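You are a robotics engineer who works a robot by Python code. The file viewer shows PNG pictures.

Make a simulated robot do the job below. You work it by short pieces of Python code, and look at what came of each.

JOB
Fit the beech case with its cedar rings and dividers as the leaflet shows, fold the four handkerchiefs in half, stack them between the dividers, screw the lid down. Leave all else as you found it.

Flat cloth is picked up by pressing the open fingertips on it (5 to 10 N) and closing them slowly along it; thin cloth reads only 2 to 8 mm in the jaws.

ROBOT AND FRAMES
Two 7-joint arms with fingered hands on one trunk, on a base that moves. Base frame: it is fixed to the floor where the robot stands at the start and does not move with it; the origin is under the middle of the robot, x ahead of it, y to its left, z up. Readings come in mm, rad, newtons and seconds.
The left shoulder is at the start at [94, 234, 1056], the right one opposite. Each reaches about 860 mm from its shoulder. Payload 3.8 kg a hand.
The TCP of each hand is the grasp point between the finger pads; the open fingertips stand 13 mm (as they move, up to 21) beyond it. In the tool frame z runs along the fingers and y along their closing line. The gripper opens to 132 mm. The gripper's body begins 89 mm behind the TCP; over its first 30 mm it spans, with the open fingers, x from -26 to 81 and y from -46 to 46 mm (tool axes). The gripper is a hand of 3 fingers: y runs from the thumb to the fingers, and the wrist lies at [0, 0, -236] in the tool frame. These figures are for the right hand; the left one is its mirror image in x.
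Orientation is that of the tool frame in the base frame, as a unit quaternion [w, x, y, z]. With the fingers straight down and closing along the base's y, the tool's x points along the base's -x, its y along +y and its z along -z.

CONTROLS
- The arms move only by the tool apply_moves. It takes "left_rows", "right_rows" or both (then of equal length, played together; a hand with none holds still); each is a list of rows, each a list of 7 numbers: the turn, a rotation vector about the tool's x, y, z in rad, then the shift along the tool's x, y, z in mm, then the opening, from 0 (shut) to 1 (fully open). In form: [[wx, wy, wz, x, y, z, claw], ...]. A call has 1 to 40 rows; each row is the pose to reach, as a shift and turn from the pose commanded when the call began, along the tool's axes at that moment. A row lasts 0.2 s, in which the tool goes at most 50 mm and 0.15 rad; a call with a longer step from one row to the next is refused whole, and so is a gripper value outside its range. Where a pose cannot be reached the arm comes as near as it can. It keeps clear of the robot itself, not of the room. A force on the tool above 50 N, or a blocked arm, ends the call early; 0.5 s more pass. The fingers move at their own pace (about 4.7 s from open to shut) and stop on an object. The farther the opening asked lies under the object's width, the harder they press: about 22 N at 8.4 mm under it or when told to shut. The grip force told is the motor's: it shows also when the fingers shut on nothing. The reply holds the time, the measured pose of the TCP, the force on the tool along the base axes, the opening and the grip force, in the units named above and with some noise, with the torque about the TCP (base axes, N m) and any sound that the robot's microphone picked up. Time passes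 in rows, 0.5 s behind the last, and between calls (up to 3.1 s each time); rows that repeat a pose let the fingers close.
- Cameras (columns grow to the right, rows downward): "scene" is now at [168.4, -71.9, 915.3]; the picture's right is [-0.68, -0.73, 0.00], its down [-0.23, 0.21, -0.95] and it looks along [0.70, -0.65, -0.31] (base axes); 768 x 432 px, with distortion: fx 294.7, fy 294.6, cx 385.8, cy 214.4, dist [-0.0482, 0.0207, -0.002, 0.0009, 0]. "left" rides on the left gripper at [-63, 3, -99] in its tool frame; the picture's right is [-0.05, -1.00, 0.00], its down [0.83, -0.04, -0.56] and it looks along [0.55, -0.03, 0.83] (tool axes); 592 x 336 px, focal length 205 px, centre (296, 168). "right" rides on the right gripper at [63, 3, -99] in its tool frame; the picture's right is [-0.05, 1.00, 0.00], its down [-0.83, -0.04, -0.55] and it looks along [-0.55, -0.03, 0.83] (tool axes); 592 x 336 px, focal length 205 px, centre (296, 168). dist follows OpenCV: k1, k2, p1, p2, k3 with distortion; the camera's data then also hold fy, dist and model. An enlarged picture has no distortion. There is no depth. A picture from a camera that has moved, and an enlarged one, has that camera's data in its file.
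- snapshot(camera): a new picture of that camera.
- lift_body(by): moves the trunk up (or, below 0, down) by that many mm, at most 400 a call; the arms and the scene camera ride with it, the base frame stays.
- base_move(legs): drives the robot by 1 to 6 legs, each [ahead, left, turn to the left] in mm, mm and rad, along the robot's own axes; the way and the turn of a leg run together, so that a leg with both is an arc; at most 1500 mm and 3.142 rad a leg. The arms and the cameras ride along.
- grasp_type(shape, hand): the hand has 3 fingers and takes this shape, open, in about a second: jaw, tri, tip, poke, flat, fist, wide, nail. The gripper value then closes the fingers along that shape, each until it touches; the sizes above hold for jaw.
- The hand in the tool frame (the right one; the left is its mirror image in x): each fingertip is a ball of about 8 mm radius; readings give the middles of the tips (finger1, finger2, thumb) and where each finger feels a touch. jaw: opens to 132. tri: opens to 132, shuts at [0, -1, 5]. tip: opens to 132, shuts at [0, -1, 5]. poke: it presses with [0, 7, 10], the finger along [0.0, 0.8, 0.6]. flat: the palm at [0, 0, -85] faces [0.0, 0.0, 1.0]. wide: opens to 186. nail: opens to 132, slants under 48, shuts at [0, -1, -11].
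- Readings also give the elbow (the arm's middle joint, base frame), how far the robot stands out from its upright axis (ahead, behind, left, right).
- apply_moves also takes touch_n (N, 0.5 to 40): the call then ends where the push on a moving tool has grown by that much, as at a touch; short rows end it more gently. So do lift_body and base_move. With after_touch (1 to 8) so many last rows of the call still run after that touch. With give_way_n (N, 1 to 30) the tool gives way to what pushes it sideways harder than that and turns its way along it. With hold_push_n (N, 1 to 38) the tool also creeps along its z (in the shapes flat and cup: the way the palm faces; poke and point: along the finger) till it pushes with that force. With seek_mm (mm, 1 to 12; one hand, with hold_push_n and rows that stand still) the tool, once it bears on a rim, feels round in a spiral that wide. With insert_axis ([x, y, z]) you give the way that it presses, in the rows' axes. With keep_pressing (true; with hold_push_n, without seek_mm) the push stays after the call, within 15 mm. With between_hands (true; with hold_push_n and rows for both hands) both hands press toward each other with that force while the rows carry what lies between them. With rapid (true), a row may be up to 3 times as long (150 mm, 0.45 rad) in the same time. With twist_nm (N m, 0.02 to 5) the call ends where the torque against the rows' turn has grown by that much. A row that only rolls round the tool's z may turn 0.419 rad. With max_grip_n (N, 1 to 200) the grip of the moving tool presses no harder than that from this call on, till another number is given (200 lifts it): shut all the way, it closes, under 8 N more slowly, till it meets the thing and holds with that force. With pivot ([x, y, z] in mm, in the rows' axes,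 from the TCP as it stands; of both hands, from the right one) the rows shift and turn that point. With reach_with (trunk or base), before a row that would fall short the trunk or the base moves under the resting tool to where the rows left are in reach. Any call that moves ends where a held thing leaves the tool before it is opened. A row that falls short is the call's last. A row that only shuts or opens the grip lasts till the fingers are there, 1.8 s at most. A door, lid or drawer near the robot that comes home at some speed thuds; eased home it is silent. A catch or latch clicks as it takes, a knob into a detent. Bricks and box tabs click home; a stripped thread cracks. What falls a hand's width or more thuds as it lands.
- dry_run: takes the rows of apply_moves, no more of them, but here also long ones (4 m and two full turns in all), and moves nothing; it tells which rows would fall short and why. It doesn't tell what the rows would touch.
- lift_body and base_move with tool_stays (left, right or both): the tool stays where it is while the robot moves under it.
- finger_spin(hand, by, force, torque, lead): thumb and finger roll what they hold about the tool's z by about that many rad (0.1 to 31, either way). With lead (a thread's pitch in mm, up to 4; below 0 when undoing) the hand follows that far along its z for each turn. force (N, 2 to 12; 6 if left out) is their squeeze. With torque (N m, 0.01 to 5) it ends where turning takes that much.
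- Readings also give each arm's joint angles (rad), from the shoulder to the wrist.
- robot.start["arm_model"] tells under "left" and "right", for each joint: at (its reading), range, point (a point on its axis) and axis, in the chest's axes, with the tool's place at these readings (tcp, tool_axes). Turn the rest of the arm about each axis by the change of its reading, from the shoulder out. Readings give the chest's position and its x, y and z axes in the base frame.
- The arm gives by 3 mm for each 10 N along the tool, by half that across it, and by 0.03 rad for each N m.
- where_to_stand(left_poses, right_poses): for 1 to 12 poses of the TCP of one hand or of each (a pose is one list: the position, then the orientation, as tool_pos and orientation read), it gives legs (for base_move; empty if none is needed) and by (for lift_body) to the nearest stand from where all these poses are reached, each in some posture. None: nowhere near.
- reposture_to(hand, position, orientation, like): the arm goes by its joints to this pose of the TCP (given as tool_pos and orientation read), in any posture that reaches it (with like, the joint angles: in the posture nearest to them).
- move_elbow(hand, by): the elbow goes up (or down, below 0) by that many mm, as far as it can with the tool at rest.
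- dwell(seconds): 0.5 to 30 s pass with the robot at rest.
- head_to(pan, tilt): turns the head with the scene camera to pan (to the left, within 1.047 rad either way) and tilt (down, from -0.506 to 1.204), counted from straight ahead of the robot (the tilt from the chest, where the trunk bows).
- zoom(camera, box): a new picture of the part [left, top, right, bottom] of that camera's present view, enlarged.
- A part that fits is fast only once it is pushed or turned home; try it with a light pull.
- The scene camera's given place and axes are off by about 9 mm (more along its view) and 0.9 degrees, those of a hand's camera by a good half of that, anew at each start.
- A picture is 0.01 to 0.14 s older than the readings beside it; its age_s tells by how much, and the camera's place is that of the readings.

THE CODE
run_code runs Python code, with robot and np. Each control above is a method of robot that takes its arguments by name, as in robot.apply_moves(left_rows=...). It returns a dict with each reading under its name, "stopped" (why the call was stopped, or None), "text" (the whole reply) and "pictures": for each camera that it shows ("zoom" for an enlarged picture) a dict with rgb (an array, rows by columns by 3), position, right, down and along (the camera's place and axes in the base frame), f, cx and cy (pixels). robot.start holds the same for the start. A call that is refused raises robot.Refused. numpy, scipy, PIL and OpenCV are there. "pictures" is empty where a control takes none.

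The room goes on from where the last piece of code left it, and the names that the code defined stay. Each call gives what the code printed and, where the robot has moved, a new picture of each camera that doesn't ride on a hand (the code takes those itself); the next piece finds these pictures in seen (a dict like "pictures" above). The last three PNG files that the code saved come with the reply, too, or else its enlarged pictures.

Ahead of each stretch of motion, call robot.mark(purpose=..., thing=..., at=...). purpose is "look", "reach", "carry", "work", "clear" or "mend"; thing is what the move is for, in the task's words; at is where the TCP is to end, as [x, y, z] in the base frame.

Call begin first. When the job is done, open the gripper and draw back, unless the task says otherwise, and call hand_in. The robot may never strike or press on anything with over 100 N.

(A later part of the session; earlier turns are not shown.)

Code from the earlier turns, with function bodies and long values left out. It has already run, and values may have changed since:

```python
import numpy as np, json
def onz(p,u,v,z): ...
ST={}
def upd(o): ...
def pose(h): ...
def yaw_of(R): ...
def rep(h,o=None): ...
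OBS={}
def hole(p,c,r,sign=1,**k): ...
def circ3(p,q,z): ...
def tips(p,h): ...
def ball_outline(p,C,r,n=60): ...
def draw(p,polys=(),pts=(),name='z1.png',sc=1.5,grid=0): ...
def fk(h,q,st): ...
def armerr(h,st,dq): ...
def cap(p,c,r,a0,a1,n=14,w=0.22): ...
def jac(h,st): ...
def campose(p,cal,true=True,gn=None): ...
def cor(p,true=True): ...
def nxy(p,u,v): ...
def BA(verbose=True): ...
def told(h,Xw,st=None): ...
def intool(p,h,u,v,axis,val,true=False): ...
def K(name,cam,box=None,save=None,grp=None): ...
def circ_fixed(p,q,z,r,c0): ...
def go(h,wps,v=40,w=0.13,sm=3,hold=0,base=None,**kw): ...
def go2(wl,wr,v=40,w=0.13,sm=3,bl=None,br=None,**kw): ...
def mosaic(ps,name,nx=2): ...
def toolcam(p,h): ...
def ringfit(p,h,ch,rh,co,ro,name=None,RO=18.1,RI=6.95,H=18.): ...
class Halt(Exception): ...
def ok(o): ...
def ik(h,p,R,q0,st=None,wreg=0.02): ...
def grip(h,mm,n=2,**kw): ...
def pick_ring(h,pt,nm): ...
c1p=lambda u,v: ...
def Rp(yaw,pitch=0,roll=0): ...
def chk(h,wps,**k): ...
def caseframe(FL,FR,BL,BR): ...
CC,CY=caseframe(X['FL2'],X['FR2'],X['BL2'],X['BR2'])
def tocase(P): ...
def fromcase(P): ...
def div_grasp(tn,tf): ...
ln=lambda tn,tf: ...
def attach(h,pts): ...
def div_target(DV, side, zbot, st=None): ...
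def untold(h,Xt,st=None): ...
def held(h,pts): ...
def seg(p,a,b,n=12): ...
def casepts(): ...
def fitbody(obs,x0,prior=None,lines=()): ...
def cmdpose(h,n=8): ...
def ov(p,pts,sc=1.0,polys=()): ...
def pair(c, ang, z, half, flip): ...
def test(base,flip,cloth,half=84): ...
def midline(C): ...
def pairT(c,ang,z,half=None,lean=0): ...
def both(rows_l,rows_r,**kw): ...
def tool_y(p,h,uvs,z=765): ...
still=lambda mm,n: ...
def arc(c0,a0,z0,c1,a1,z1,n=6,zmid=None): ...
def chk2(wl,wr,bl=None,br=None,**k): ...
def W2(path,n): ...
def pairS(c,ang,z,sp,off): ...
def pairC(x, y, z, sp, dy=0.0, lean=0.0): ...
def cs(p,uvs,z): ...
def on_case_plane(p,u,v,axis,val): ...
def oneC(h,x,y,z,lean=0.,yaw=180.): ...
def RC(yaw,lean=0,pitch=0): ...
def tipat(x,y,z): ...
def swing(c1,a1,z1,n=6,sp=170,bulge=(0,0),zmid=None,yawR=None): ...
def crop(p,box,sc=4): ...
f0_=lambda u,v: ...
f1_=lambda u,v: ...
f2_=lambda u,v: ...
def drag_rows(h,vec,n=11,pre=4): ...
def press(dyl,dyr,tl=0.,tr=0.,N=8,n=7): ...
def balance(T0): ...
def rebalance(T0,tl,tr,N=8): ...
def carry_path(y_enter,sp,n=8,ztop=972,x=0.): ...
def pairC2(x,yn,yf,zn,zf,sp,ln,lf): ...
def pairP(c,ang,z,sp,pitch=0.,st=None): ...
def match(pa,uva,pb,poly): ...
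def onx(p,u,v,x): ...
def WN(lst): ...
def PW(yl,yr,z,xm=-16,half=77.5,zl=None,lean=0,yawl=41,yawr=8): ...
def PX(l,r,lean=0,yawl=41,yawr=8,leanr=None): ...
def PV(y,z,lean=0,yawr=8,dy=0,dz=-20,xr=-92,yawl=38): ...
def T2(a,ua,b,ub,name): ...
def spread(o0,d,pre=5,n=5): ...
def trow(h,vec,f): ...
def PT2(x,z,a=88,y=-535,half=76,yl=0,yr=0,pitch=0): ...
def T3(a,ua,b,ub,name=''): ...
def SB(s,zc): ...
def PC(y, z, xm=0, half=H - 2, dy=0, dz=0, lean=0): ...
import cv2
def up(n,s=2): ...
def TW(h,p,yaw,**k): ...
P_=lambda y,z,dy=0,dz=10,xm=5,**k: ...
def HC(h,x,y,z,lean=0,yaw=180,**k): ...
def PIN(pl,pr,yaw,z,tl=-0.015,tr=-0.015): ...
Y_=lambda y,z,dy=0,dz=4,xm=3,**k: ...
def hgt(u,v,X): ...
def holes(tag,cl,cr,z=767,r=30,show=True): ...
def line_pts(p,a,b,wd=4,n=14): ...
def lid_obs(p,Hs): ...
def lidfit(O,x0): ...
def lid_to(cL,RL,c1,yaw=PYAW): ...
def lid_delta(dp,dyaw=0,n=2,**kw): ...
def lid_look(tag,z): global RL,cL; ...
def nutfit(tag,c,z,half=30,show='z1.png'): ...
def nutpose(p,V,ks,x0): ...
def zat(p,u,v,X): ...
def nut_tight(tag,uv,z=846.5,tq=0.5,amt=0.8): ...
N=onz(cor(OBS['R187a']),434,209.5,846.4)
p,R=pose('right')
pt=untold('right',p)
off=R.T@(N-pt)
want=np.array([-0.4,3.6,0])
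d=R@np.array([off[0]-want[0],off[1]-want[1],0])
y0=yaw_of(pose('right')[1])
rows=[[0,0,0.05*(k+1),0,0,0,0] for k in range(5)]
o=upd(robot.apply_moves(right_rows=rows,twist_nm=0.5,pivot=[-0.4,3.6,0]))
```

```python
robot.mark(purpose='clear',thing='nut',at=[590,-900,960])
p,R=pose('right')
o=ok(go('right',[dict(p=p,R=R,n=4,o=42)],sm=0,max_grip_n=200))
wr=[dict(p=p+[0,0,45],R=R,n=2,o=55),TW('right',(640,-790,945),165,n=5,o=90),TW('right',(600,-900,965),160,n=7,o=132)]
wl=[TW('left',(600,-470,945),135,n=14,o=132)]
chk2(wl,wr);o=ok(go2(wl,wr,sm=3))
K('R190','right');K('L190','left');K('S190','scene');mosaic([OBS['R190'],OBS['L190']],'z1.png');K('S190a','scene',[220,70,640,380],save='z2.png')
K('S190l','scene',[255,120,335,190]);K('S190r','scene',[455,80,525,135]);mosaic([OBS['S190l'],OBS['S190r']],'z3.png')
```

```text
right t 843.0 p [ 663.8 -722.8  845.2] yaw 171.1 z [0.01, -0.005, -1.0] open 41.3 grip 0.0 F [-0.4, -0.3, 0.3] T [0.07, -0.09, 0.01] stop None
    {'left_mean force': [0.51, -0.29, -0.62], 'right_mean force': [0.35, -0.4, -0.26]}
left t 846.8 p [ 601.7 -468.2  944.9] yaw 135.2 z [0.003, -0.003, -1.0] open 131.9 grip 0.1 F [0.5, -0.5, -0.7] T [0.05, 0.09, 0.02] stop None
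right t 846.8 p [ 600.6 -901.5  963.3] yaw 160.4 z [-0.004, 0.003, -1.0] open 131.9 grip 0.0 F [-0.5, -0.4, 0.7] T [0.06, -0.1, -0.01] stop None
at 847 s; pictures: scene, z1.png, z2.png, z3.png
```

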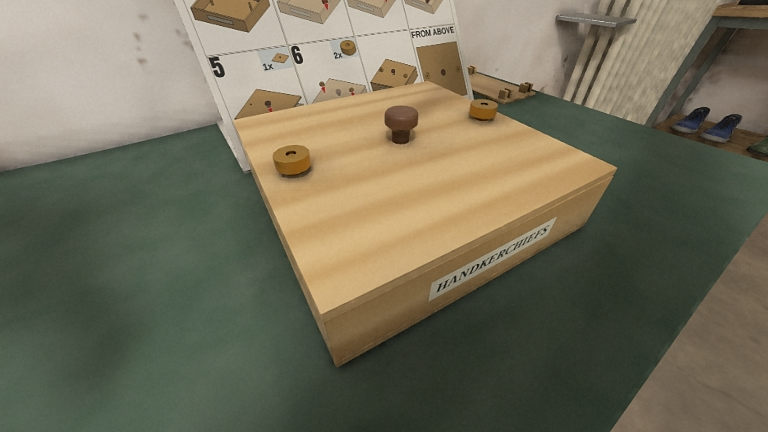

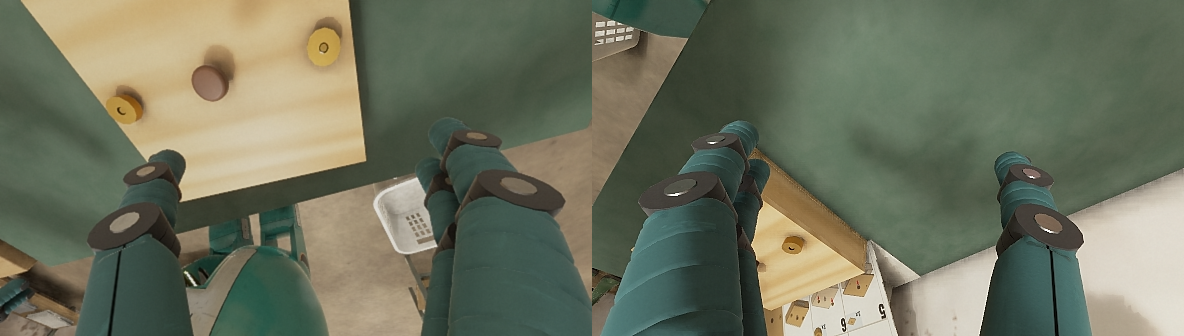

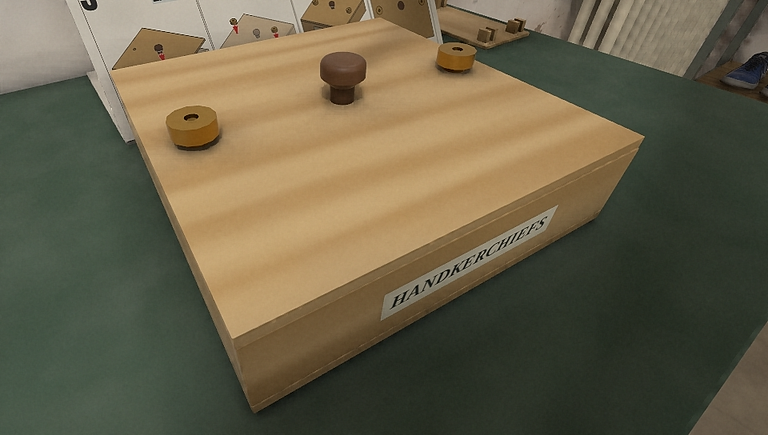

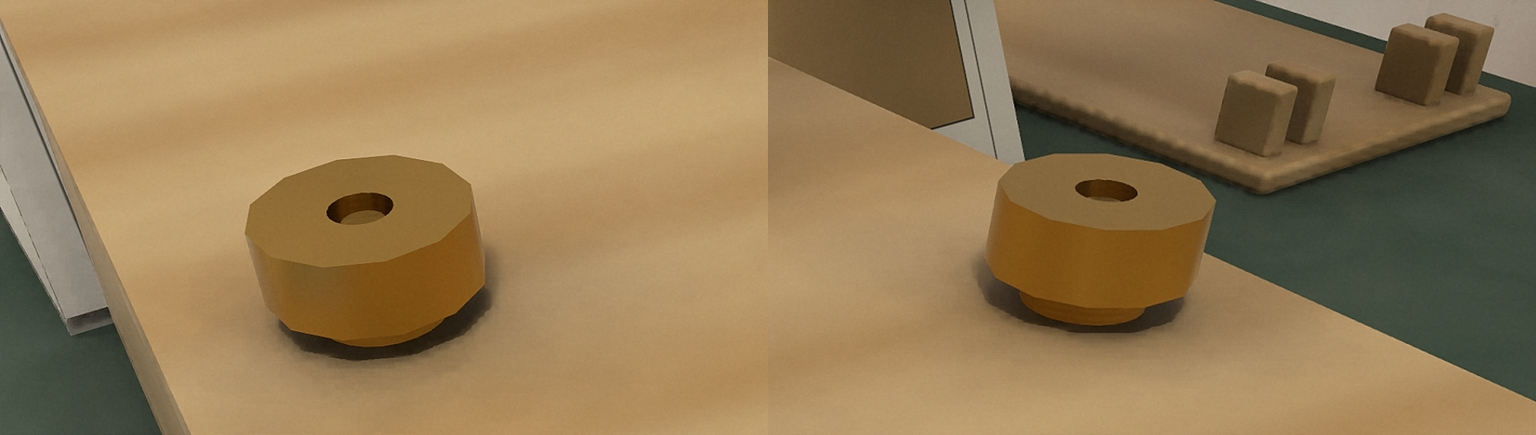

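```python
r=cor(OBS['R190']);a=onz(r,124,109,846.4);b=onz(r,323,47,846.4);k=onz(r,210,84,858);print(a,b,k,'yaw',np.degrees(np.arctan2(*(a-b)[1::-1]))-90,'centre shift',(a+b)[:2]/2-np.array(CC)[:2])
g0=cv2.cvtColor(OBS['S183']['rgb'],cv2.COLOR_RGB2GRAY) if False else None
A=cv2.cvtColor(OBS['S167']['rgb'],cv2.COLOR_RGB2GRAY).astype(np.float32);B=cv2.cvtColor(OBS['S190']['rgb'],cv2.COLOR_RGB2GRAY).astype(np.float32)
mosaic([OBS['S155']['rgb'][:200,150:550],OBS['S190']['rgb'][:200,150:550]],'z1.png')
```

```text
[ 664.95 -729.78  846.4 ] [ 637.59 -940.17  846.4 ] [ 650.93 -833.64  858.  ] yaw -7.4112686417739155 centre shift [ 6.93 -6.61]
at 847 s; pictures: z1.png
```

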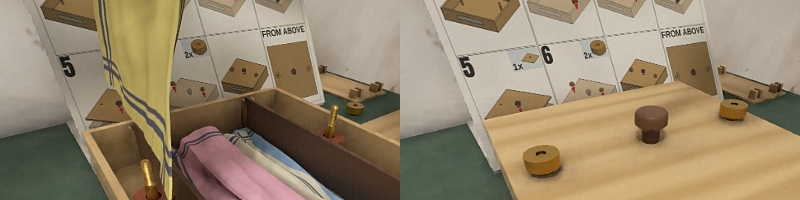

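Request:
hand_in()

```text
Handed in.
```

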